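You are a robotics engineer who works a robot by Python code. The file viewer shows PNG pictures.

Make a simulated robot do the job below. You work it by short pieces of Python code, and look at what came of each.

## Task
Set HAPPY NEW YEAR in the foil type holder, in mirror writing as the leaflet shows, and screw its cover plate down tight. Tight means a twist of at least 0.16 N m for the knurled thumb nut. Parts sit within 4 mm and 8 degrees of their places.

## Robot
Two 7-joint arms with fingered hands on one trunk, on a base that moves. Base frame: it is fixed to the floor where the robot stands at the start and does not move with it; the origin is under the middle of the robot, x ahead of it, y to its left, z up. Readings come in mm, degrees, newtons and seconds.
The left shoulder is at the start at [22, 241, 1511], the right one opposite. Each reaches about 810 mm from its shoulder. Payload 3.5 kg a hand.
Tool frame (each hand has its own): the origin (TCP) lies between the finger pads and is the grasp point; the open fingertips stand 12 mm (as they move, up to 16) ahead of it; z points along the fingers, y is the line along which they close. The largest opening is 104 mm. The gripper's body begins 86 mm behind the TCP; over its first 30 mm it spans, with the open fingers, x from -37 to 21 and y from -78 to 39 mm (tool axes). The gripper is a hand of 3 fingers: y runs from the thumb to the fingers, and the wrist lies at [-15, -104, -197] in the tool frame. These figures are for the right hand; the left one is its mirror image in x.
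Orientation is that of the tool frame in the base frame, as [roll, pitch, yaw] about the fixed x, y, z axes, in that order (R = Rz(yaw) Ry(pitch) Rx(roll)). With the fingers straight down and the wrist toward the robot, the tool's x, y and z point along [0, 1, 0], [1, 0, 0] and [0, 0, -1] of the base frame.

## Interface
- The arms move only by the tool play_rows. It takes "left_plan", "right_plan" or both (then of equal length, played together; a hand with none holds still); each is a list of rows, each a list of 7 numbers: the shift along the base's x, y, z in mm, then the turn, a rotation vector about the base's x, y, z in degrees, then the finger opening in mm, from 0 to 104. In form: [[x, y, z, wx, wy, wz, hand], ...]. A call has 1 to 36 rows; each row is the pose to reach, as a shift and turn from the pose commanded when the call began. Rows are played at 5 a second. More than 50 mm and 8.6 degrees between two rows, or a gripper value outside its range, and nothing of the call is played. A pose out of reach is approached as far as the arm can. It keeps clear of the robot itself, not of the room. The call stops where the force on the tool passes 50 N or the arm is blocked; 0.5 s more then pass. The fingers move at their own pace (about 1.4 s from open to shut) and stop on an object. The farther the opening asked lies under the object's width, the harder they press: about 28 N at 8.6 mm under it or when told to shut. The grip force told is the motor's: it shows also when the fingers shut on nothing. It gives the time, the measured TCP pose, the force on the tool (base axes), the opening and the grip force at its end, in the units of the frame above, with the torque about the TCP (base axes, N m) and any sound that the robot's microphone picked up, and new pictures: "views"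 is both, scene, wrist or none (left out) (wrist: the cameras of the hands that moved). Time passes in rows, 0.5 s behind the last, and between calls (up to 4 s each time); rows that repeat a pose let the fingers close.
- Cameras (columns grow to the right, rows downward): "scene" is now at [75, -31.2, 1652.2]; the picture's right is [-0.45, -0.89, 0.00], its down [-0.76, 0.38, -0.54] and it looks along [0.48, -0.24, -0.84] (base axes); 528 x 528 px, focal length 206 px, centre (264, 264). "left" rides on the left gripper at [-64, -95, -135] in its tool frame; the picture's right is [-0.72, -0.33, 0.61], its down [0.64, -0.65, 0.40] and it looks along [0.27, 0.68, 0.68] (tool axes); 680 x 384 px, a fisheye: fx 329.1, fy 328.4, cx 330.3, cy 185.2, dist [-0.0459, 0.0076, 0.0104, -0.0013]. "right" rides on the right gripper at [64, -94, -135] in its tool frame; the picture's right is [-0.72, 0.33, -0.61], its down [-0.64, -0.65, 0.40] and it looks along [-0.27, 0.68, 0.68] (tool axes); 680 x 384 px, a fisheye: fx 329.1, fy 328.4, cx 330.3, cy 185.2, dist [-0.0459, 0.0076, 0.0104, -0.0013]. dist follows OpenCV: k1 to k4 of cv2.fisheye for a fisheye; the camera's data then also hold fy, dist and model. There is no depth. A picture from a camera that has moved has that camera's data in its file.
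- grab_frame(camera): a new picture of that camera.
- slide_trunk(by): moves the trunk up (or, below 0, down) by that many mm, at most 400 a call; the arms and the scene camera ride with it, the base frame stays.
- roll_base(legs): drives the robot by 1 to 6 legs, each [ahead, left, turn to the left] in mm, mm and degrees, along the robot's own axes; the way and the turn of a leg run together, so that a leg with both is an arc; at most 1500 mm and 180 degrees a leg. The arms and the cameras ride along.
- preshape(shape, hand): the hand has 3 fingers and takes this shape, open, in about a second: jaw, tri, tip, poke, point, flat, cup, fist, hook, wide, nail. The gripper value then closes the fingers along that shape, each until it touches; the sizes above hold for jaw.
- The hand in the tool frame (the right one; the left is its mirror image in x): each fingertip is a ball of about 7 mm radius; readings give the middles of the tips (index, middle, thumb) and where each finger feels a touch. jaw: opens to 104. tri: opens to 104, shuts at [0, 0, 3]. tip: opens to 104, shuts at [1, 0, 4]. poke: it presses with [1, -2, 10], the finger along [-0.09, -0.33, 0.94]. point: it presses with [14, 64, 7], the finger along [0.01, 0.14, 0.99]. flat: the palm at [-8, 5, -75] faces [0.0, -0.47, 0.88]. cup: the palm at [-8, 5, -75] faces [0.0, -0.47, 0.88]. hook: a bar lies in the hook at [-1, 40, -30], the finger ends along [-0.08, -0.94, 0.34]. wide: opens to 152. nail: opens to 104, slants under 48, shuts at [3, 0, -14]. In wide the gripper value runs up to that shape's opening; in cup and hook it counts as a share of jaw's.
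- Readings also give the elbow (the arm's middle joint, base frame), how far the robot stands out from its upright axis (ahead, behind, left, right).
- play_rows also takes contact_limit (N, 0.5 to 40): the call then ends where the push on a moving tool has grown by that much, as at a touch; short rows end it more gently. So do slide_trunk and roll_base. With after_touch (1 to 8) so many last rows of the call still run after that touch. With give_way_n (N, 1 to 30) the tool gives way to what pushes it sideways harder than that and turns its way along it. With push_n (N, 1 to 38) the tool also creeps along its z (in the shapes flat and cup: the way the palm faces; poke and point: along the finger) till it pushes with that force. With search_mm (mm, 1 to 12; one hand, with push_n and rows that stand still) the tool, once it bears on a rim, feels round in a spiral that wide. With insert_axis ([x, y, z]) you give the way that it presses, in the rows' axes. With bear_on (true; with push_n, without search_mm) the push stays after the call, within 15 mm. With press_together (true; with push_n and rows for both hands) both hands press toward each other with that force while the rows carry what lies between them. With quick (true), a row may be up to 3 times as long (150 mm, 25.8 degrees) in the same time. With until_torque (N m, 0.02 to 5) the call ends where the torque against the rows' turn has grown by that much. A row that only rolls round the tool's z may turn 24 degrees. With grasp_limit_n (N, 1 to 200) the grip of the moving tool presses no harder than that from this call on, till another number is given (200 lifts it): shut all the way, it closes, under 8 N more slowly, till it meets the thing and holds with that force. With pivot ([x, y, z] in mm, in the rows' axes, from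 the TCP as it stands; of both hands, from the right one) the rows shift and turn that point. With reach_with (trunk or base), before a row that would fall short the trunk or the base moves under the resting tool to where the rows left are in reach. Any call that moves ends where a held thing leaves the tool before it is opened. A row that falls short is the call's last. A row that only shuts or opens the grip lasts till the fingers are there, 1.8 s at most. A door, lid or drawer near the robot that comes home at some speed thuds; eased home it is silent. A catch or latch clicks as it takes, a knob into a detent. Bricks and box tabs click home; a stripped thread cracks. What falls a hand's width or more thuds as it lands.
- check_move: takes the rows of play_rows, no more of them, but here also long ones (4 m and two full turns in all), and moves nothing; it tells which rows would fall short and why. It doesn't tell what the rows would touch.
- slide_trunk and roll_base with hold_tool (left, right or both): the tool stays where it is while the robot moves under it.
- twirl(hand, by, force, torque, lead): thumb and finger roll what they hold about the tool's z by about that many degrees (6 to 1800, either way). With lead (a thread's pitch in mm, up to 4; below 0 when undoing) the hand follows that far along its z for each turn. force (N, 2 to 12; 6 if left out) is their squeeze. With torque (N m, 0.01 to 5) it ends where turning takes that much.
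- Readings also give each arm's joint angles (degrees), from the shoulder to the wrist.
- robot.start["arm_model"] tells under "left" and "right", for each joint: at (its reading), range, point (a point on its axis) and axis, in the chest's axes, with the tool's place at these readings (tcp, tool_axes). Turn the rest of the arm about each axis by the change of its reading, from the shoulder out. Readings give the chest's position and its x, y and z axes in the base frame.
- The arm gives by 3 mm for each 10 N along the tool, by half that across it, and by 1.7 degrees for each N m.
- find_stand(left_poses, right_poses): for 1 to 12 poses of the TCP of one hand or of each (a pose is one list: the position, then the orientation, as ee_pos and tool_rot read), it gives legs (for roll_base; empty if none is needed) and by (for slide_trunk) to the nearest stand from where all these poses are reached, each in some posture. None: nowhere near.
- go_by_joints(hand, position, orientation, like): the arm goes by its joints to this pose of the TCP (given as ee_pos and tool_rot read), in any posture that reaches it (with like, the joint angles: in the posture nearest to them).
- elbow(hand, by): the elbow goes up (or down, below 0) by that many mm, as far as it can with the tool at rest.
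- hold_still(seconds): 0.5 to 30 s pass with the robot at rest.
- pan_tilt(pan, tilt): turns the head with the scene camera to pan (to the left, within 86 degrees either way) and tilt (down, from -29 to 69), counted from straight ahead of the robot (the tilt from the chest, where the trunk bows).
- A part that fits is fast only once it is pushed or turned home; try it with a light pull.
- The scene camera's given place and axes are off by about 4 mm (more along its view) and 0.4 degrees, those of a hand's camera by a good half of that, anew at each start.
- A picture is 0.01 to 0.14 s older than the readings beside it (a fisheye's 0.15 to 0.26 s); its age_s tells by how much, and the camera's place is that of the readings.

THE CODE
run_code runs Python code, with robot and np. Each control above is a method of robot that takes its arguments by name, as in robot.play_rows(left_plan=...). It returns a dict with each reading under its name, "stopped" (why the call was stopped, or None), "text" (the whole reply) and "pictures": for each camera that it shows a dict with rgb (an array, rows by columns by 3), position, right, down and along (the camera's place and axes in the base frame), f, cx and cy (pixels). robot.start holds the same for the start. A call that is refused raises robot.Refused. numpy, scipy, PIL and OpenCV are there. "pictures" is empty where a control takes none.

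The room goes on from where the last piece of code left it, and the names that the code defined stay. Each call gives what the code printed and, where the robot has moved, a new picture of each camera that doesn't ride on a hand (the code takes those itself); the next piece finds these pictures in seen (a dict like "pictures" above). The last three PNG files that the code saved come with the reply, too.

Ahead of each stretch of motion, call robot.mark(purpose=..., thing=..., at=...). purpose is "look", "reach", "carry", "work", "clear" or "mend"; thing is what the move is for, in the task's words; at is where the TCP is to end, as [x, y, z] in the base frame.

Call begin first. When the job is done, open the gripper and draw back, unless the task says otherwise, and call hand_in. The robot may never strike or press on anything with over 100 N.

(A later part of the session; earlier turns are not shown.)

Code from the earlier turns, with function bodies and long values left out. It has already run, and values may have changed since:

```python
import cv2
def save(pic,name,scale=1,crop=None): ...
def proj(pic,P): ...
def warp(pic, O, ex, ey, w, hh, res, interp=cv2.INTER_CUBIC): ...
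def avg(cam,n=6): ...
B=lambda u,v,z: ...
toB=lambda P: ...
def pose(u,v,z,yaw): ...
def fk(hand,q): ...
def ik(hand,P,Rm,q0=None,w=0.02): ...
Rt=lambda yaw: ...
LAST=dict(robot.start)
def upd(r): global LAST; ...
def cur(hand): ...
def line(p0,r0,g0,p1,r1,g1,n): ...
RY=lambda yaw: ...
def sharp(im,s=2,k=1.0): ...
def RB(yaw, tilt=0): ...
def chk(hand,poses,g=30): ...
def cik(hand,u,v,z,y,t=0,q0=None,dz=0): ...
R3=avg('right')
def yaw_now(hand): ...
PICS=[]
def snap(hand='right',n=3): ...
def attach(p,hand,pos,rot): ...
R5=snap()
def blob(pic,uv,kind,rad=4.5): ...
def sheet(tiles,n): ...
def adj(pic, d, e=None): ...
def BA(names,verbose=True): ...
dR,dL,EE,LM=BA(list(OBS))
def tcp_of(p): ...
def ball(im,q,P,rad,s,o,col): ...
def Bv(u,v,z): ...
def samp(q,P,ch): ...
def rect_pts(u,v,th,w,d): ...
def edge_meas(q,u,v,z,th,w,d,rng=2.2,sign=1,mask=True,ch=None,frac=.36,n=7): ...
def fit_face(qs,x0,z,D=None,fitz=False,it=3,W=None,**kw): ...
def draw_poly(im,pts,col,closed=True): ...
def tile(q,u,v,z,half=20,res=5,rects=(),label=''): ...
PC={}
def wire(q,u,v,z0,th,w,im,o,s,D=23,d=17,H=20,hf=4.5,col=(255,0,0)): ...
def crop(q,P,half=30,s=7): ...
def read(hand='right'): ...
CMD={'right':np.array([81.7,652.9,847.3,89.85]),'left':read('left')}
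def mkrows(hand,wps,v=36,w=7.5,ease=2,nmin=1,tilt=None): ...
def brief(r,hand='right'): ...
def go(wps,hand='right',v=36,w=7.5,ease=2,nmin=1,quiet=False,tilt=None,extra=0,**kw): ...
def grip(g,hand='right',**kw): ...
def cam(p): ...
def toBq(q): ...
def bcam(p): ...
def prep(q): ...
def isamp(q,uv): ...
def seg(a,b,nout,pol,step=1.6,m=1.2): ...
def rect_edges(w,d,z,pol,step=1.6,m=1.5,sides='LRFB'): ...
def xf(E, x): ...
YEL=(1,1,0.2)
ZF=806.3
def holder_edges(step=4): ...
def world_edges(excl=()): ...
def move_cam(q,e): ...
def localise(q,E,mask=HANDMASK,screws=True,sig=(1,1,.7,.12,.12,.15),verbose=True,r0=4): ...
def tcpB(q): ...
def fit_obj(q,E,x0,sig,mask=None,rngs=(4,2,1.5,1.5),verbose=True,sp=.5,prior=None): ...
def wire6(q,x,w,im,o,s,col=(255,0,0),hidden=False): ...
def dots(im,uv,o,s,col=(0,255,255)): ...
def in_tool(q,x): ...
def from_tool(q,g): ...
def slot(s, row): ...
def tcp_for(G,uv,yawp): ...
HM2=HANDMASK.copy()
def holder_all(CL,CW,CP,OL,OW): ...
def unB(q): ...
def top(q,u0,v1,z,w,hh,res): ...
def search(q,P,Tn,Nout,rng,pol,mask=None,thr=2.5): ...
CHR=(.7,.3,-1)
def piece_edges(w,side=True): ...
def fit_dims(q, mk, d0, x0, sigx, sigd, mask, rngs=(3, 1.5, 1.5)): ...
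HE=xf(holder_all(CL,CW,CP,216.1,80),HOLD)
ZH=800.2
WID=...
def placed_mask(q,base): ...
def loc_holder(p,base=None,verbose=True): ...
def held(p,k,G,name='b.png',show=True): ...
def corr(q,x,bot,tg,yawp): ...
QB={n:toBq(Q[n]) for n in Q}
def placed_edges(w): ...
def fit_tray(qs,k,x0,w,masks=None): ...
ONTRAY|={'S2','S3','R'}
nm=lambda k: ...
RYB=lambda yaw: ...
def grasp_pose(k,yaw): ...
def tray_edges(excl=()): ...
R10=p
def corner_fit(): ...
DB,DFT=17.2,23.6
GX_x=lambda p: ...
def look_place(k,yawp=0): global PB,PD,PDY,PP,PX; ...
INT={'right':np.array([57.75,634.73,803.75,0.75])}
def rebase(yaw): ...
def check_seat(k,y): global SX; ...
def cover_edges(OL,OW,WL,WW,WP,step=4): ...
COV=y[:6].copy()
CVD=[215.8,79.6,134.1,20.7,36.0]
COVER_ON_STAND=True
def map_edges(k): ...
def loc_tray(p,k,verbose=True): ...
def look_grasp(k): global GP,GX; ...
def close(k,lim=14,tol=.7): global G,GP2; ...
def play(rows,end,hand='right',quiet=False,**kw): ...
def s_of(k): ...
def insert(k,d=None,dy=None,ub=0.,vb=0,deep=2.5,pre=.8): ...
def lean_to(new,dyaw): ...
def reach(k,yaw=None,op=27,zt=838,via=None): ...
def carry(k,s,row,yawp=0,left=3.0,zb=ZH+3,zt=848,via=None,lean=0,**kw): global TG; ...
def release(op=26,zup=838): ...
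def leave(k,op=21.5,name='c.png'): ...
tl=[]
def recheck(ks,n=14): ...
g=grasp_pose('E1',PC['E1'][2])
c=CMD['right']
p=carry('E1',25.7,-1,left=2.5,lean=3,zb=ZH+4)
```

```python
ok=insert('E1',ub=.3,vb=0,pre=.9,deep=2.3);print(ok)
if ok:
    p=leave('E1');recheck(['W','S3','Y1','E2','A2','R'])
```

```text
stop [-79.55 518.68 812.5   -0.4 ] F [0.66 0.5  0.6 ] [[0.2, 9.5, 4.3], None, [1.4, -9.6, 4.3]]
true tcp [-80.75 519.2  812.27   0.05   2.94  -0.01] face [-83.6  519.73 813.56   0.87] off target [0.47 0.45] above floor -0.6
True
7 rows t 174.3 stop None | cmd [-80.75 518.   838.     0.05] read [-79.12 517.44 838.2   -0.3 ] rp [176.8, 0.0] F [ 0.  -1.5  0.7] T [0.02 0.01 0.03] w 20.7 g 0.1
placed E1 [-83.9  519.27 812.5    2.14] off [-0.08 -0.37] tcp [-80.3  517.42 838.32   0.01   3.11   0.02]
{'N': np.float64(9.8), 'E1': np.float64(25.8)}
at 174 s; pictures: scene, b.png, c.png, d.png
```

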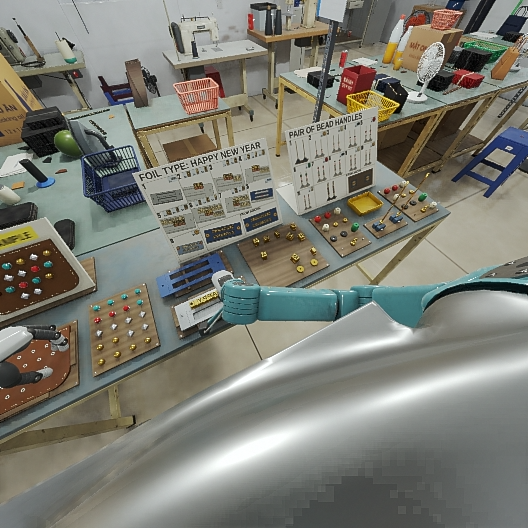

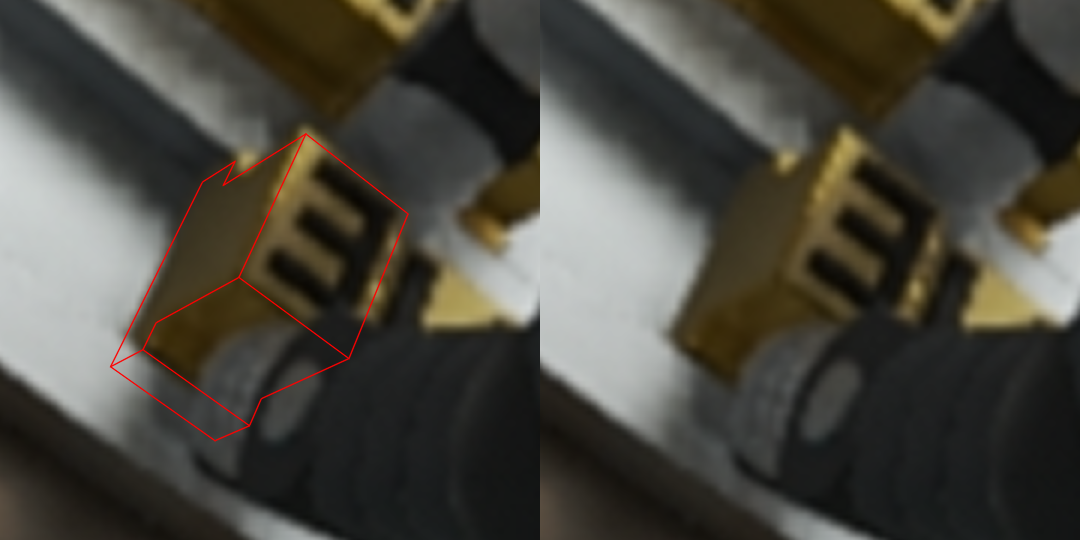

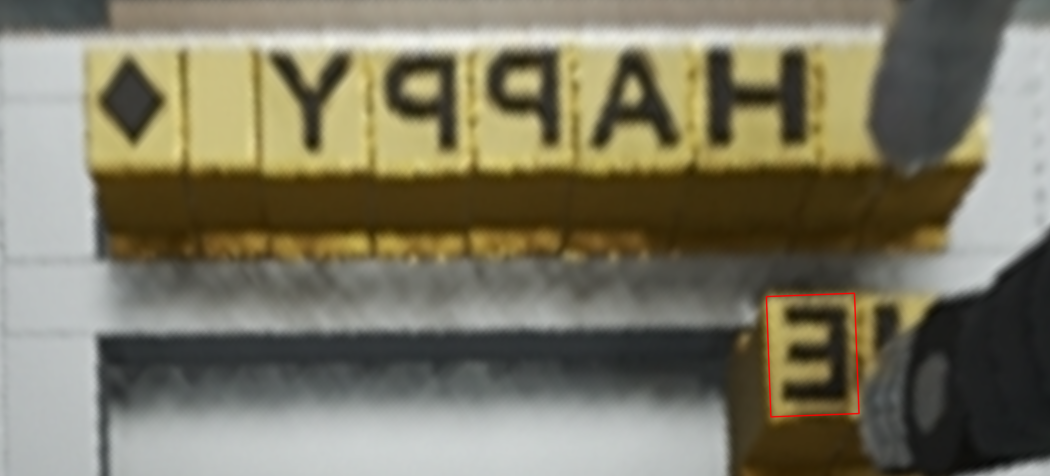

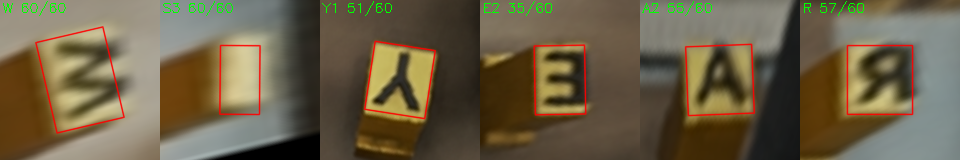

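```python
p=reach('W')
```

```text
last true-int [-1.57 -0.3   2.39  0.24]
19 rows t 178.4 stop None | cmd [184.5 564.8 806.2 103.2] read [185.21 564.54 808.8  102.9 ] rp [-179.9, -0.4] F [ 0.7 -0.  -0.4] T [ 0.01 -0.01  0.  ] w 25.7 g 0.2
loc e [ 0.15 -1.01  1.97  0.07  0.09 -0.18] n 189 1 med px 0.23 sd [0.15 0.3  0.5  0.1  0.06 0.03]
fit [184.44 562.13 806.3  103.47   0.     0.  ] n 92 / 114 med px 0.44 sd [0.07 0.08 0.01 0.55 0.01 0.01]
true tcp [186.22 564.58 809.83 102.7   -0.33   0.16] piece in tool [1.99 2.27 3.55] dyaw 0.8 map [185.18 563.63 103.2 ]
at 178 s; pictures: scene, a.png
```

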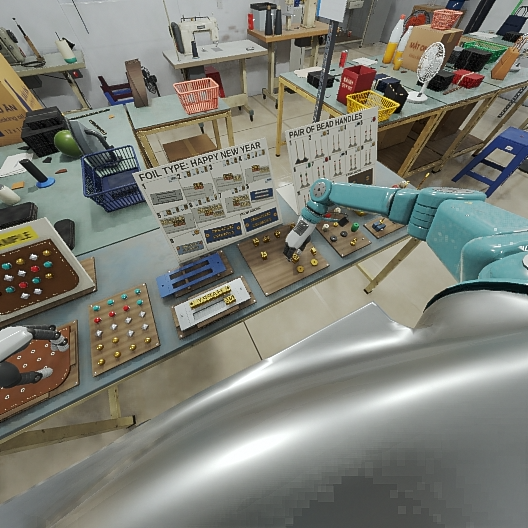

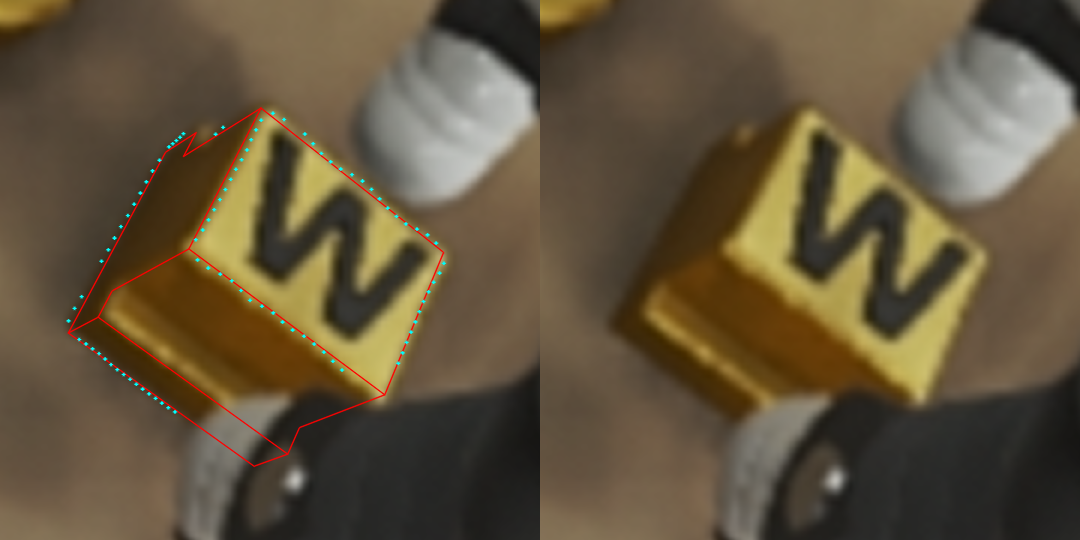

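```python
INT['right'][2]+=2;CMD['right'][2]-=.6
r=close('W');p=carry('W',44.1,-1,left=2.5,lean=3,zb=ZH+4)
```

```text
3 rows t 179.9 stop None | cmd [183.76 563.31 806.2  102.7 ] read [182.   564.14 806.8  102.9 ] rp [-179.9, -0.4] F [-0.7  0.4  0.8] T [-0.02  0.02 -0.03] w 17.5 g 14.1 right_touch: [[1.0, 8.8, 3.6], -, [0.0, -8.9, 3.1]]
held [ 0.23  0.7  -1.6 ] yaw in tool 2.7 tilt [-0.54  2.13] tcp [182.84 562.34 804.7  102.72  -0.29  -0.02] tips [0.7, 12.8, 2.9] [-0.4, -14.6, 1.2]
   last true-int [ 0.5  -1.85  0.33 -0.38]
22 rows t 184.7 stop None | cmd [-104.47  519.32  822.6     0.3 ] read [-103.01  518.04  821.3     0.09] rp [177.1, -0.1] F [-0.   0.1 -0.8] T [-0.04  0.01  0.  ] w 17.5 g 13.8 right_touch: [[1.3, 8.6, 3.2], -, [0.3, -9.3, 1.8]]
loc e [-0.41  1.59  1.65 -0.26 -0.07  0.24] n 111 0 med px 0.13 sd [0.62 0.44 0.54 0.19 0.14 0.09]
fit [-104.88  518.59  824.44    1.61    1.56   -0.99] n 74 / 114 med px 0.32 sd [0.11 0.16 0.15 0.51 0.5  0.38]
true tcp [-104.06  518.25  822.76    0.3     2.7     0.14] true-cmd [ 0.41 -1.07  0.17 -0.  ] in tool [ 0.82  0.42 -1.65] | bottom [-104.58  519.1   805.95] corr [2.35 0.31] -0.91
at 185 s; pictures: scene, b.png
```

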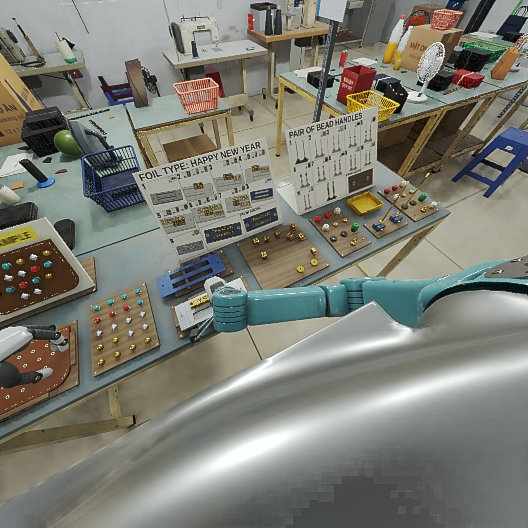

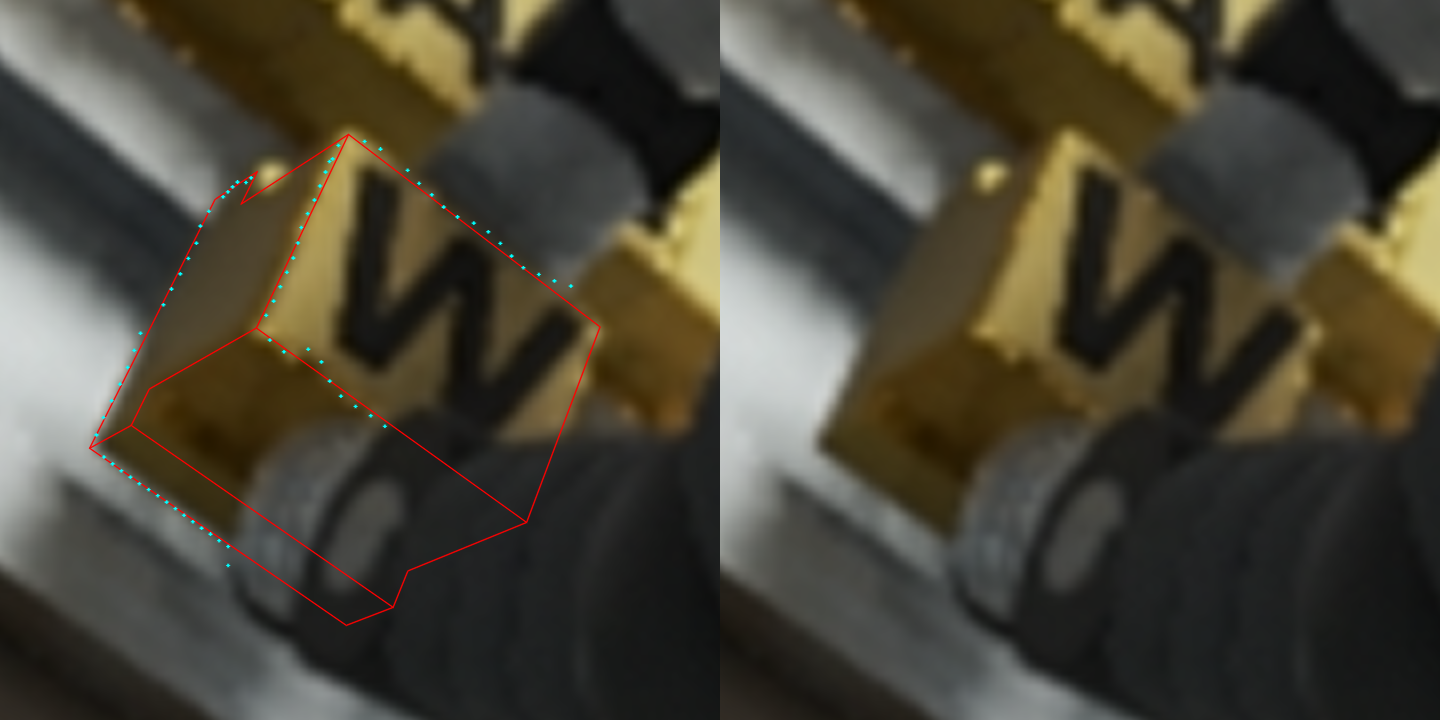

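```python
ok=insert('W',dy=-.8,ub=.3,vb=0,pre=.9,deep=2.3);print(ok)
if ok:
    p=leave('W');PC['S3'][:2]+=[-.5,.3];p=reach('S3')
```

```text
stop [-100.83  519.31  811.1    -0.41] F [-0.17  0.91 -0.4 ] [[0.8, 8.7, 2.9], None, [0.8, -10.4, 3.5]]
true tcp [-102.78  519.12  811.8    -0.22    2.61    0.16] face [-103.6   519.47  813.47    1.09] off target [-1.09  0.53] above floor -0.7
True
7 rows t 189.2 stop None | cmd [-102.78  517.92  838.     -0.22] read [-100.51  518.57  838.3    -0.41] rp [177.2, -0.2] F [-0.6  0.2  0.9] T [-0.01  0.05  0.  ] w 21.7 g 0.0
placed W [-102.92  519.08  812.5     2.03] off [-0.71 -0.34] tcp [-102.39  517.69  838.64   -0.14    2.66    0.18]
{'N': np.float64(9.8), 'E1': np.float64(25.8), 'W': np.float64(44.8)}
   last true-int [-2.47 -0.13  3.65  0.46]
16 rows t 192.8 stop None | cmd [260.21 560.03 806.2   -0.47] read [261.91 559.36 809.2   -0.7 ] rp [-180.0, -0.4] F [ 0.1 -1.2  0.2] T [-0.01 -0.02 -0.01] w 26.9 g 0.1
loc e [-1.03  1.24 -3.72  0.43 -0.13  0.27] n 43 0 med px 0.25 sd [1.09 0.83 1.03 0.32 0.18 0.2 ]
fit [259.79 559.8  806.3   -0.98  -0.     0.  ] n 69 / 75 med px 0.30 sd [0.06 0.09 0.01 0.55 0.01 0.01]
true tcp [261.18 560.08 807.05  -0.44   0.48   0.2 ] piece in tool [ 1.38 -0.3   0.76] dyaw -0.5 map [258.91 559.64  -0.47]
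at 193 s; pictures: scene, b.png, c.png, a.png
```

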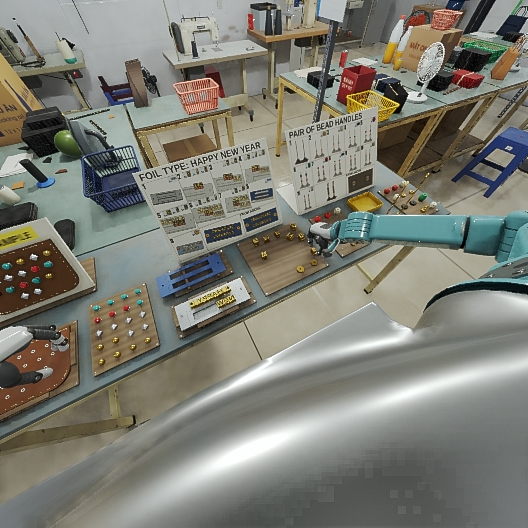

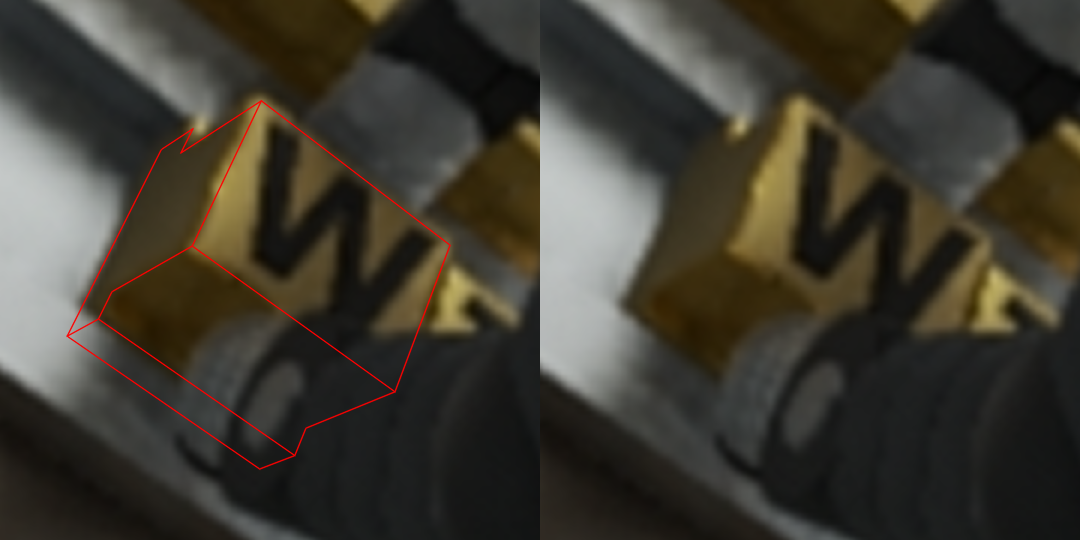

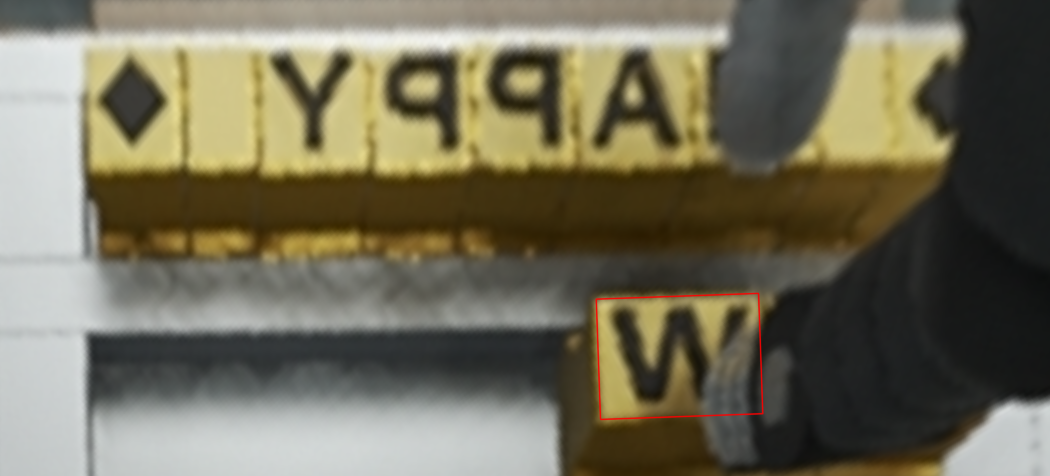

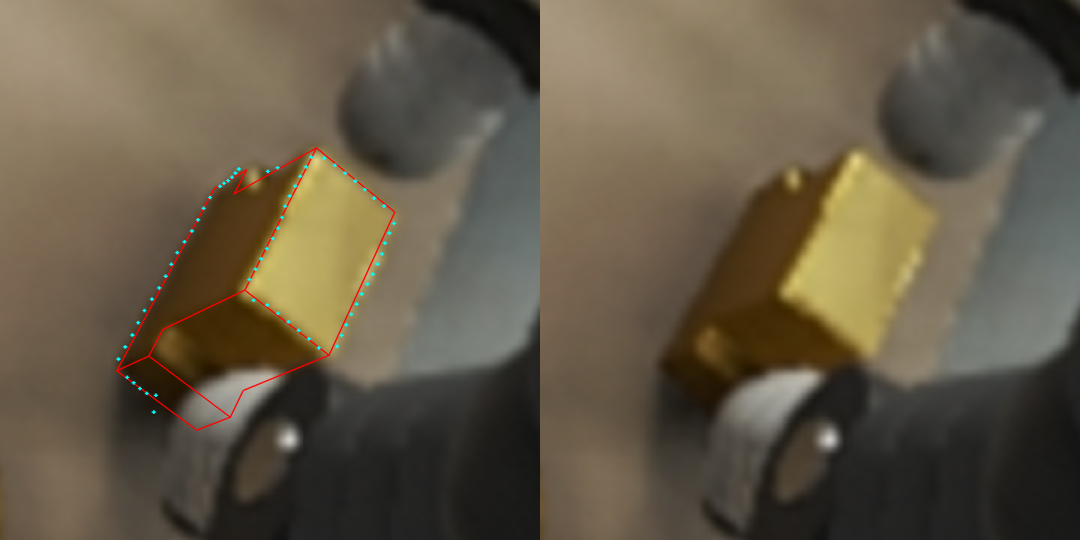

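```python
def circ(Rr,z=0,pol=YEL,n=36,a0=0,a1=360):
    a=np.radians(np.linspace(a0,a1,n,endpoint=False));c,s=np.cos(a),np.sin(a);o=np.zeros(n)
    return np.c_[Rr*c,Rr*s,o+z,-s,c,o,c,s,o,np.tile(pol,(n,1))]
good=[R3['q'],R5['q'],R10['q'],QB['R2']]+[PICS[i]['q'] for i in(24,44,45,50) ]
NUT={}
for k in('n1','n2'):
    x0=toB(LM[k]);y,e,_=fit_dims(good,lambda d:circ(d[0]),[11.2],[*x0,0,0,0],[2,2,2,.01,.01,.01],[1],HM2);print(k,y,e);NUT[k]=y
for k,w in(('B',16.5),('M',22)):
    PC[k]=fit_tray([PICS[i]['q'] for i in(3,9,24,34,50)],k,PC[k][:3],w,HM2);WID[k]=PC[k][3];ONTRAY.add(k)
NUTS_ON_TRAY={'n1','n2'}
def map_edges(k):
    E=[tray_edges((k,)),HE]+[xf(circ(NUT[n][6]),NUT[n][:6]) for n in NUTS_ON_TRAY if n!=k]
    if COVER_ON_STAND: E.append(xf(cover_edges(*CVD),COV))
    return np.vstack(E)
p=look_grasp('S3');save(p,'r.png',1.5)
```

```text
n1 [180.26 519.94 794.42   0.    -0.     0.    11.4 ] 0.3992752323874011
n2 [236.96 521.06 794.37   0.     0.     0.    11.09] 0.08925048038299567
B [135.51 685.03 806.3   88.01  -0.    -0.    14.22  17.01] 0.21
M [219.36 656.54 806.3   27.98   0.     0.    20.18  17.59] 0.31
loc e [-1.85  3.34 -3.96  0.16 -0.14  0.1 ] n 138 0 med px 0.35 sd [0.33 0.23 0.35 0.1  0.1  0.05]
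fit [259.02 560.61 806.3   -1.21  -0.     0.  ] n 69 / 75 med px 0.33 sd [0.06 0.1  0.01 0.53 0.01 0.01]
true tcp [260.67 561.36 806.38  -0.61   0.21   0.19] piece in tool [ 1.64 -0.77  0.08] dyaw -0.6 map [258.91 559.64  -0.47]
at 193 s; pictures: a.png, r.png
```

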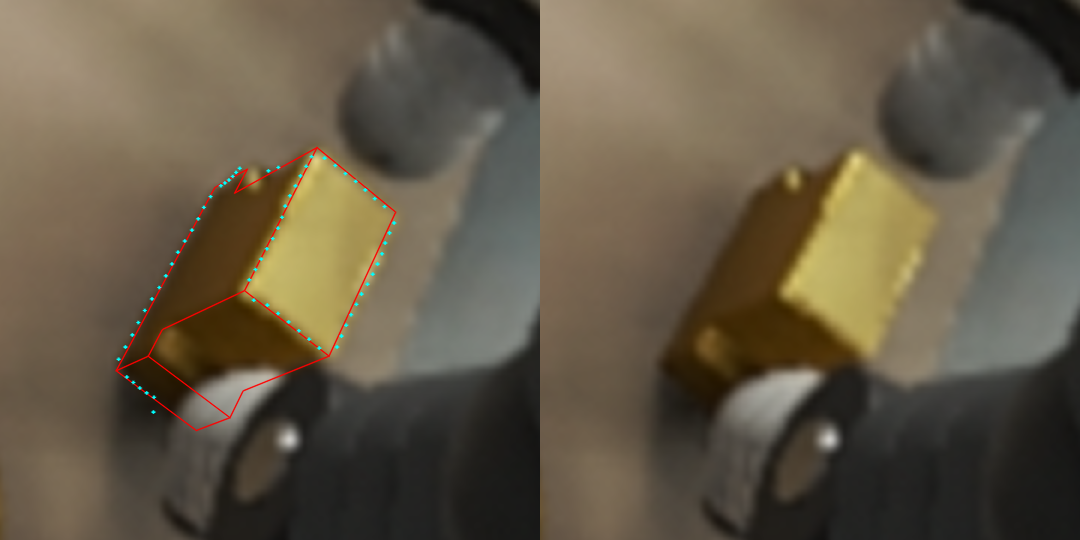

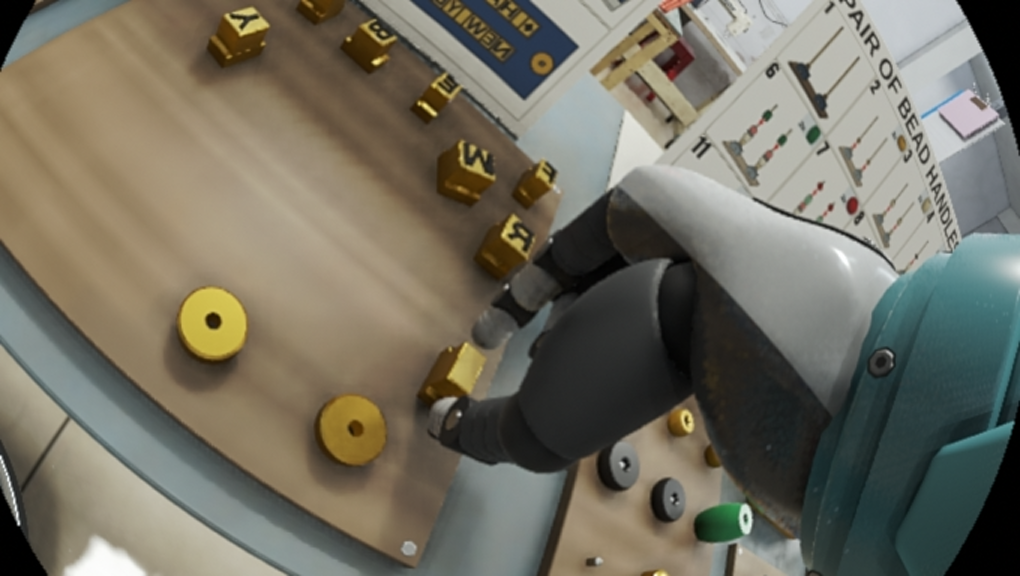

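```python
CMD['right'][2]+=.9
r=close('S3')
```

```text
2 rows t 193.7 stop None | cmd [260.32 560.99 806.2   -0.61] read [260.19 558.29 808.3   -0.8 ] rp [180.0, -0.3] F [-0.9 -0.3 -0.2] T [ 0.02 -0.05 -0.02] w 14.1 g 13.6 right_touch: [[0.0, 8.2, 4.0], -, [0.2, -9.7, 3.1]]
held [ 1.31  0.19 -0.96] yaw in tool -0.8 tilt [-0.47  0.52] tcp [259.98 561.06 805.34  -0.59   0.07   0.34] tips [-0.2, 14.0, 3.7] [0.7, -16.1, 3.7]
at 194 s; pictures: scene
```

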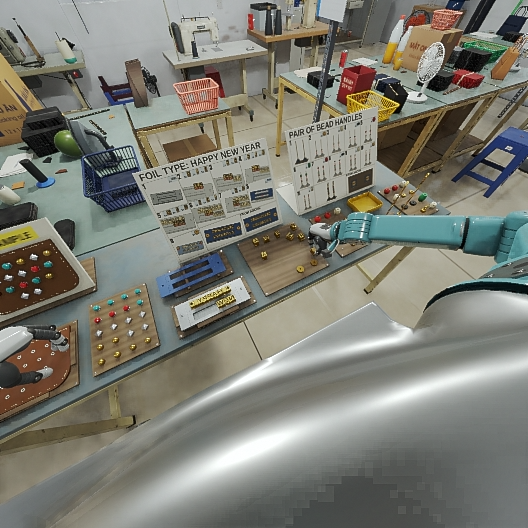

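```python
INT['right'][2]+=1.5
p=carry('S3',61.3,-1,left=3,lean=3,zb=ZH+4)
```

```text
last true-int [-1.79  2.   -0.49 -0.02]
18 rows t 197.7 stop None | cmd [-121.1   519.62  823.24    0.3 ] read [-121.53  519.32  824.5    -0.02] rp [177.0, -0.3] F [ 0.4 -0.1 -0.6] T [ 0.03  0.01 -0.02] w 12.8 g 14.3 right_touch: [[-0.3, 10.3, 4.1], -, [-0.1, -7.9, 2.9]]
loc e [-0.83  0.75  1.92 -0.27  0.01  0.29] n 111 0 med px 0.12 sd [0.6  0.46 0.63 0.21 0.13 0.09]
fit [-123.1   519.09  825.87   -1.52   -0.65    0.97] n 58 / 75 med px 0.26 sd [0.11 0.19 0.15 0.55 0.75 0.4 ]
true tcp [-121.98  518.24  824.93    0.25    2.77    0.25] true-cmd [-0.88 -1.38  1.68 -0.05] in tool [ 1.12  0.89 -0.89] | bottom [-123.42  518.89  807.37] corr [4.03 0.37] 2.22
at 198 s; pictures: scene, b.png
```

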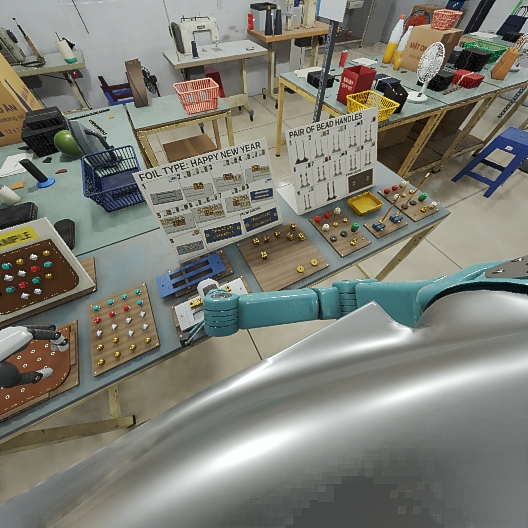

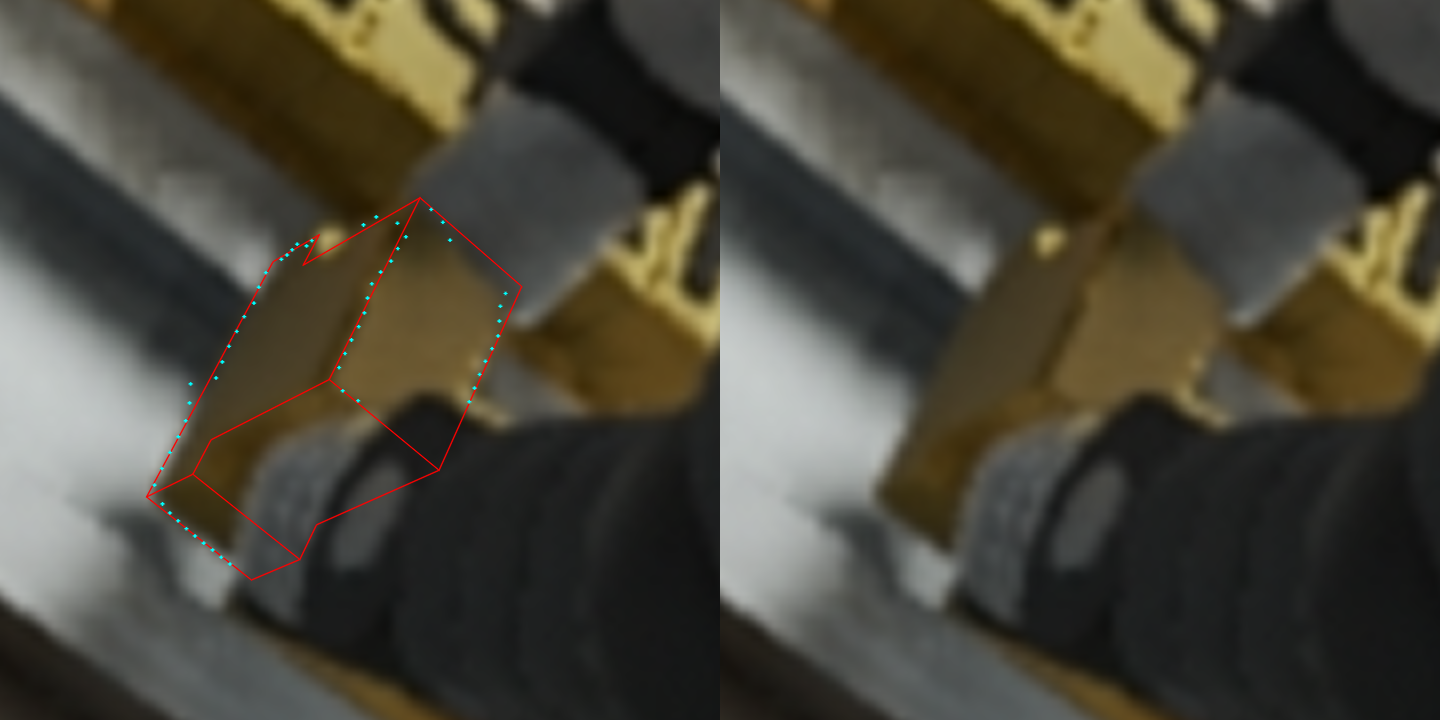

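```python
ok=insert('S3',ub=.3,vb=0,pre=1.3,deep=2.6);print(ok)
if ok:
    p=leave('S3');recheck(['Y1','E2','A2','R'])
    c=CMD['right'];g=grasp_pose('Y1',-8.8);s=slot(74.3,-1)
    rows=[[*map(float,B(*(np.array(P[:3])-c[:3]))),0,0,float(P[3]-c[3]),20] for P in [(g[0],g[1],840,-8.8),g,(g[0],g[1],848,-8.8),(30,590,848,40),(-30,560,848,90),(-90,535,848,135),(s[0],s[1],848,178),(s[0],s[1],848,184),(s[0],s[1],810,184)]]
    print(robot.check_move(right_plan=rows)['text']);print(LAST['right_joint angles'],LAST['right_elbow'])
```

```text
stop [-115.12  519.36  813.8     1.39] F [-0.34 -1.23  0.9 ] [[-0.7, 9.2, 3.6], None, [0.3, -8.9, 4.2]]
true tcp [-117.72  518.34  812.87    1.72    2.65    0.33] face [-118.86  519.16  813.81   -0.04] off target [ 0.24 -0.3 ] above floor -0.4
True
7 rows t 202.8 stop None | cmd [-117.72  517.14  838.      1.72] read [-115.88  517.84  838.3     1.39] rp [176.9, -0.2] F [ 0.2  0.4 -0.5] T [-0.01 -0.   -0.01] w 22.1 g 0.1
placed S3 [-119.13  519.03  812.5     0.96] off [ 0.28 -0.17] tcp [-116.71  516.97  838.44    1.69    2.78    0.38]
{'N': np.float64(9.8), 'E1': np.float64(25.8), 'W': np.float64(44.8), 'S3': np.float64(61.0)}
every row is in reach
right fingertips at the last pose, as now bent (base frame): [[513.0, -79.0, 807.0], [539.0, -79.0, 857.0], [547.0, -91.0, 806.0]]
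[29.0, 15.1, -68.8, 112.2, -9.5, -90.9, 67.6] [223.1, -276.7, 981.2]
at 203 s; pictures: scene, b.png, c.png, d.png
```

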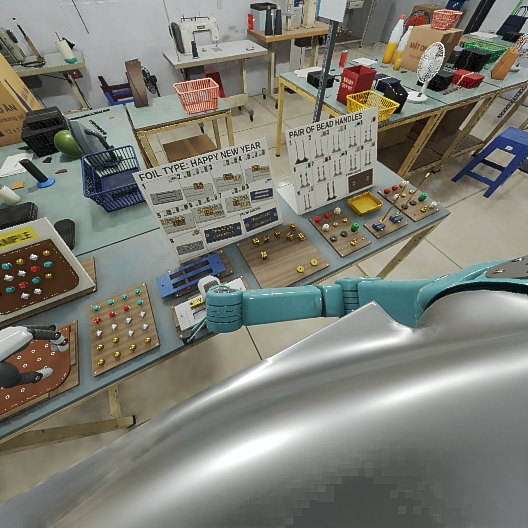

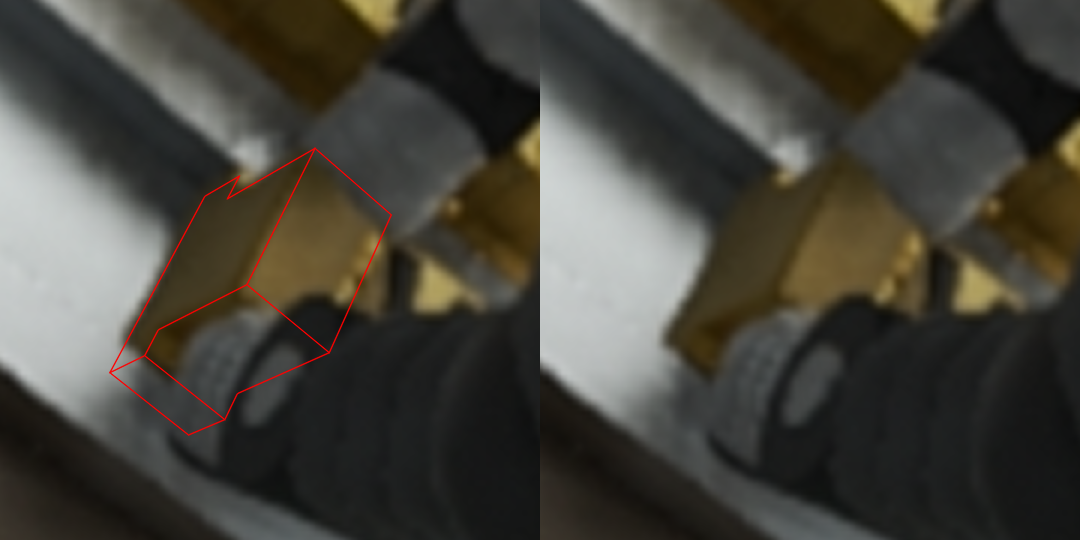

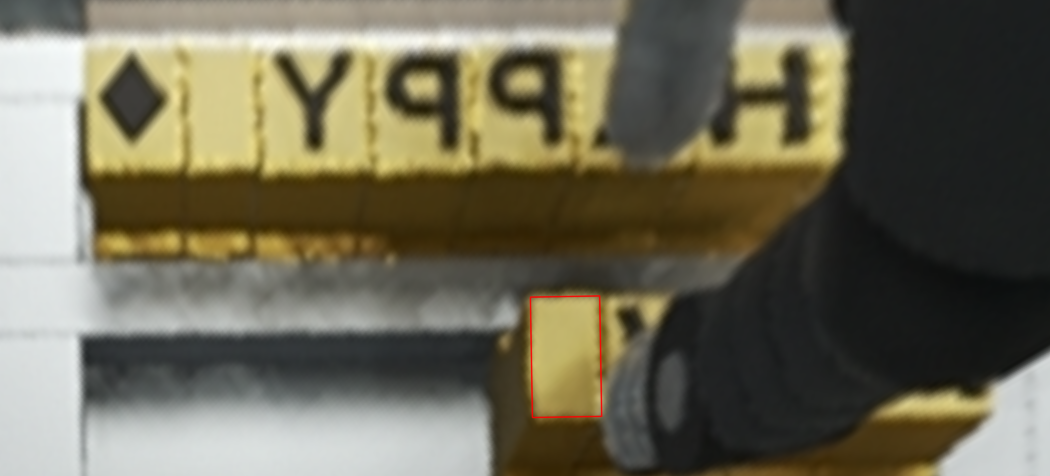

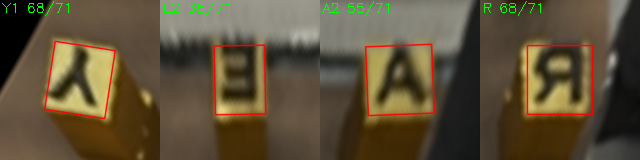

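```python
GOFF=np.array([1.3,-0.4,-0.7])
p=reach('Y1',-8.8)
```

```text
last true-int [-1.84 -1.23  1.82 -0.05]
12 rows t 205.5 stop None | cmd [ 95.44 623.46 805.6   -8.8 ] read [ 97.57 622.39 805.5   -8.9 ] rp [179.8, -0.5] F [ 0.4  0.5 -0.8] T [ 0.    0.   -0.01] w 26.3 g 0.1
loc e [-2.21  2.21 -0.55  0.   -0.11  0.19] n 128 4 med px 0.13 sd [0.21 0.24 0.32 0.11 0.05 0.04]
fit [ 93.91 622.75 806.3  -10.    -0.    -0.  ] n 71 / 89 med px 0.51 sd [0.09 0.09 0.01 0.77 0.01 0.01]
true tcp [ 95.   623.98 804.77  -8.71   0.4    0.35] piece in tool [ 0.9  -1.37 -1.54] dyaw -1.3 map [ 94.1  623.27 171.21]
at 206 s; pictures: scene, a.png
```

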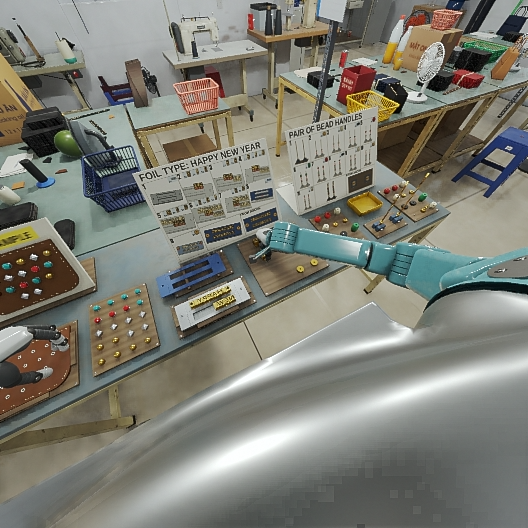

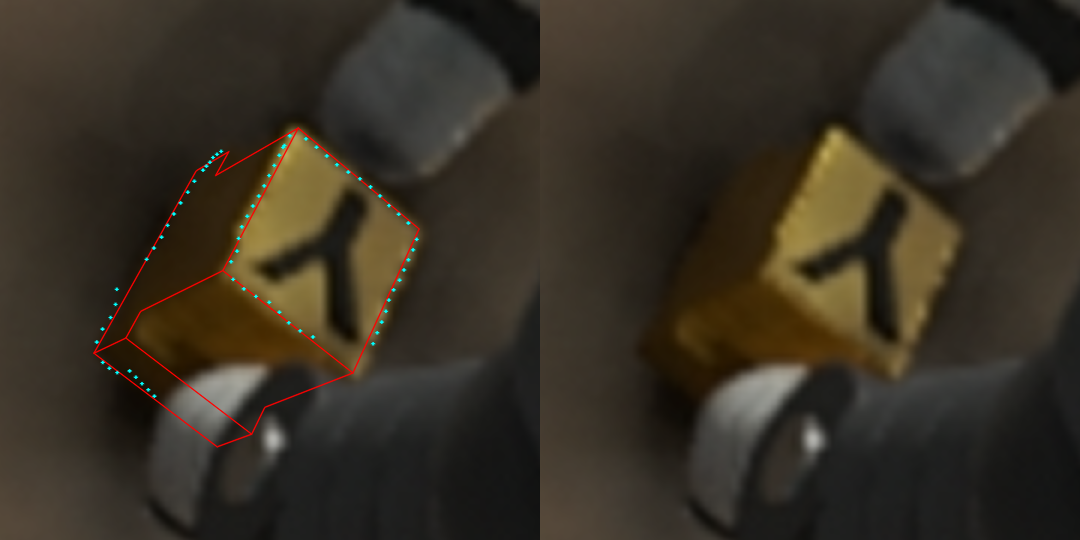

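```python
r=close('Y1');p=carry('Y1',74.2,-1,yawp=180,left=3,lean=-1.5,zb=815,w=8.1);save(p,'r.png',1.5);print(LAST['right_joint angles'])
```

```text
2 rows t 206.4 stop None | cmd [ 95.26 622.95 805.6   -8.71] read [ 96.47 621.92 807.    -8.9 ] rp [179.7, -0.5] F [ 0.5 -0.6  0.7] T [-0.01 -0.03  0.05] w 12.9 g 14.0 right_touch: [[1.6, 8.3, 3.9], -, [0.1, -10.4, 2.3]]
held [ 1.05  0.07 -0.96] yaw in tool -0.9 tilt [0.28 0.03] tcp [ 94.96 622.88 805.33  -8.73   0.41   0.34] tips [-0.1, 12.6, 4.1] [-0.3, -16.8, 2.2]
   last true-int [-2.63  1.25 -0.3   0.17]
30 rows t 212.8 stop None | cmd [-136.36  518.51  834.04  180.3 ] read [-138.42  517.6   834.7   180.19] rp [178.5, -0.5] F [ 0.6 -0.2 -0.7] T [ 0.04 -0.01  0.02] w 14.9 g 13.6 right_touch: [[1.1, 8.4, 4.1], -, [-0.1, -9.6, 2.9]]
loc e [ 1.71 -1.3   0.38  0.13  0.39  0.15] n 87 0 med px 0.07 sd [0.77 0.54 0.54 0.21 0.18 0.08]
fit [-134.5   517.55  836.39 -178.43   -1.15   -0.01] n 65 / 89 med px 0.30 sd [0.1  0.18 0.18 0.66 0.69 0.35]
true tcp [-135.49  517.77  835.51  180.33   -1.43   -0.13] true-cmd [ 0.87 -0.74  1.47  0.03] in tool [ 1.    0.25 -0.88] | bottom [-134.51  517.92  817.9 ] corr [2.2  1.14] -0.87
[68.2, -7.8, -89.5, 43.8, 98.1, -98.0, -128.1]
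at 213 s; pictures: scene, b.png, r.png
```

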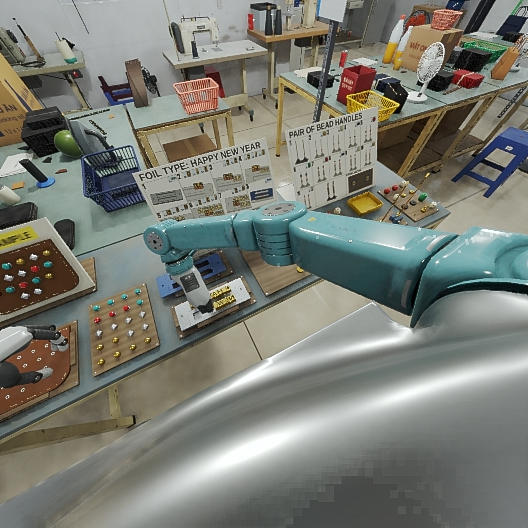

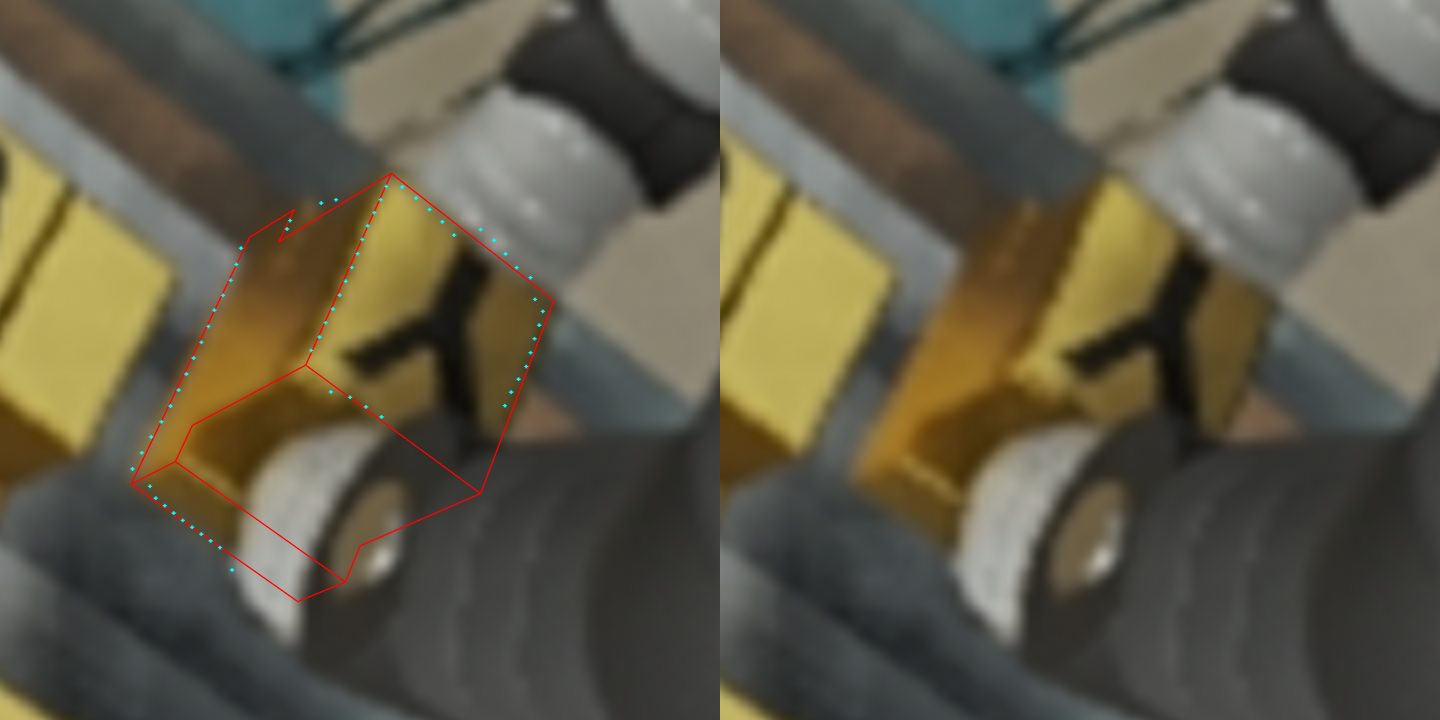

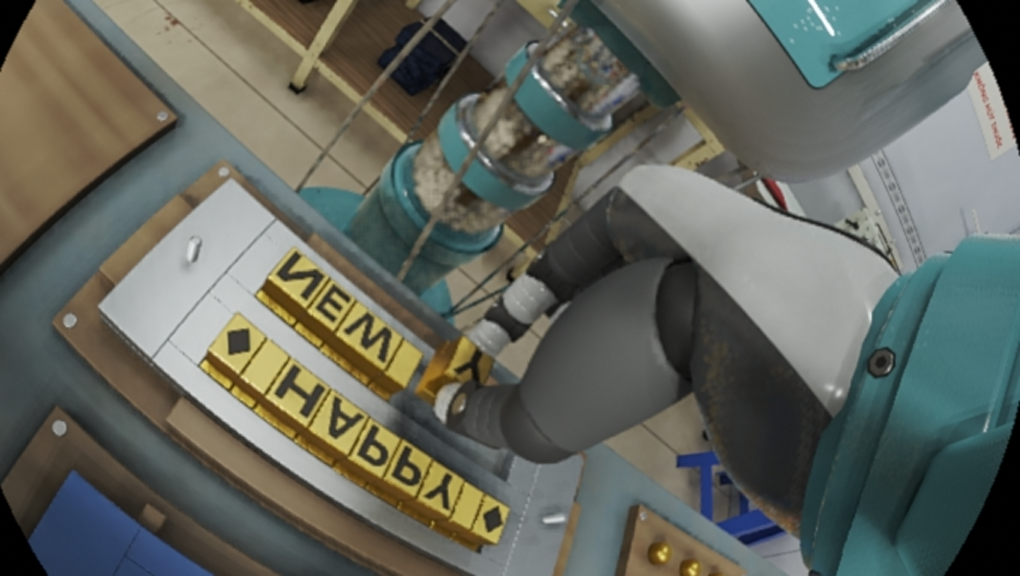

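```python
RB180=p;qb=p['q'];qf=PICS[71]['q'];qf2=PICS[60]['q']
def row_edges(s0,s1,row):
    a=slot(s0,row);L=s1-s0;E=rect_edges(L,17.0,0,YEL,2,2,'FB');return E,slot((s0+s1)/2,row)
for s0,s1,row in((55,128,1),(3,66,-1)):
    E,c=row_edges(s0,s1,row)
    y,e,_=fit_dims([qb,qf,qf2] if row>0 else [qb,PICS[71]['q'],PICS[65]['q']],lambda d:rect_edges(s1-s0,d[0],0,CHR,2,2,'FB'),[17.01],[c[0],c[1],812.5,.7,0,0],[.01,2,2,1,.01,.01],[.5],HM2);print(row,c,y,e)
save(np.vstack([top(qb,-200,575,812.5,150,75,7),top(qf,-200,575,812.5,150,75,7)]),'a.png')
```

```text
1 [-150.05  554.83  800.2 ] [-150.05  555.35  811.77    0.16    0.      0.     17.9 ] 0.2620005957643592
-1 [-92.61 519.53 800.2 ] [-92.61 519.15 812.28   0.26  -0.    -0.    17.94] 0.23226319456695596
at 213 s; pictures: a.png
```

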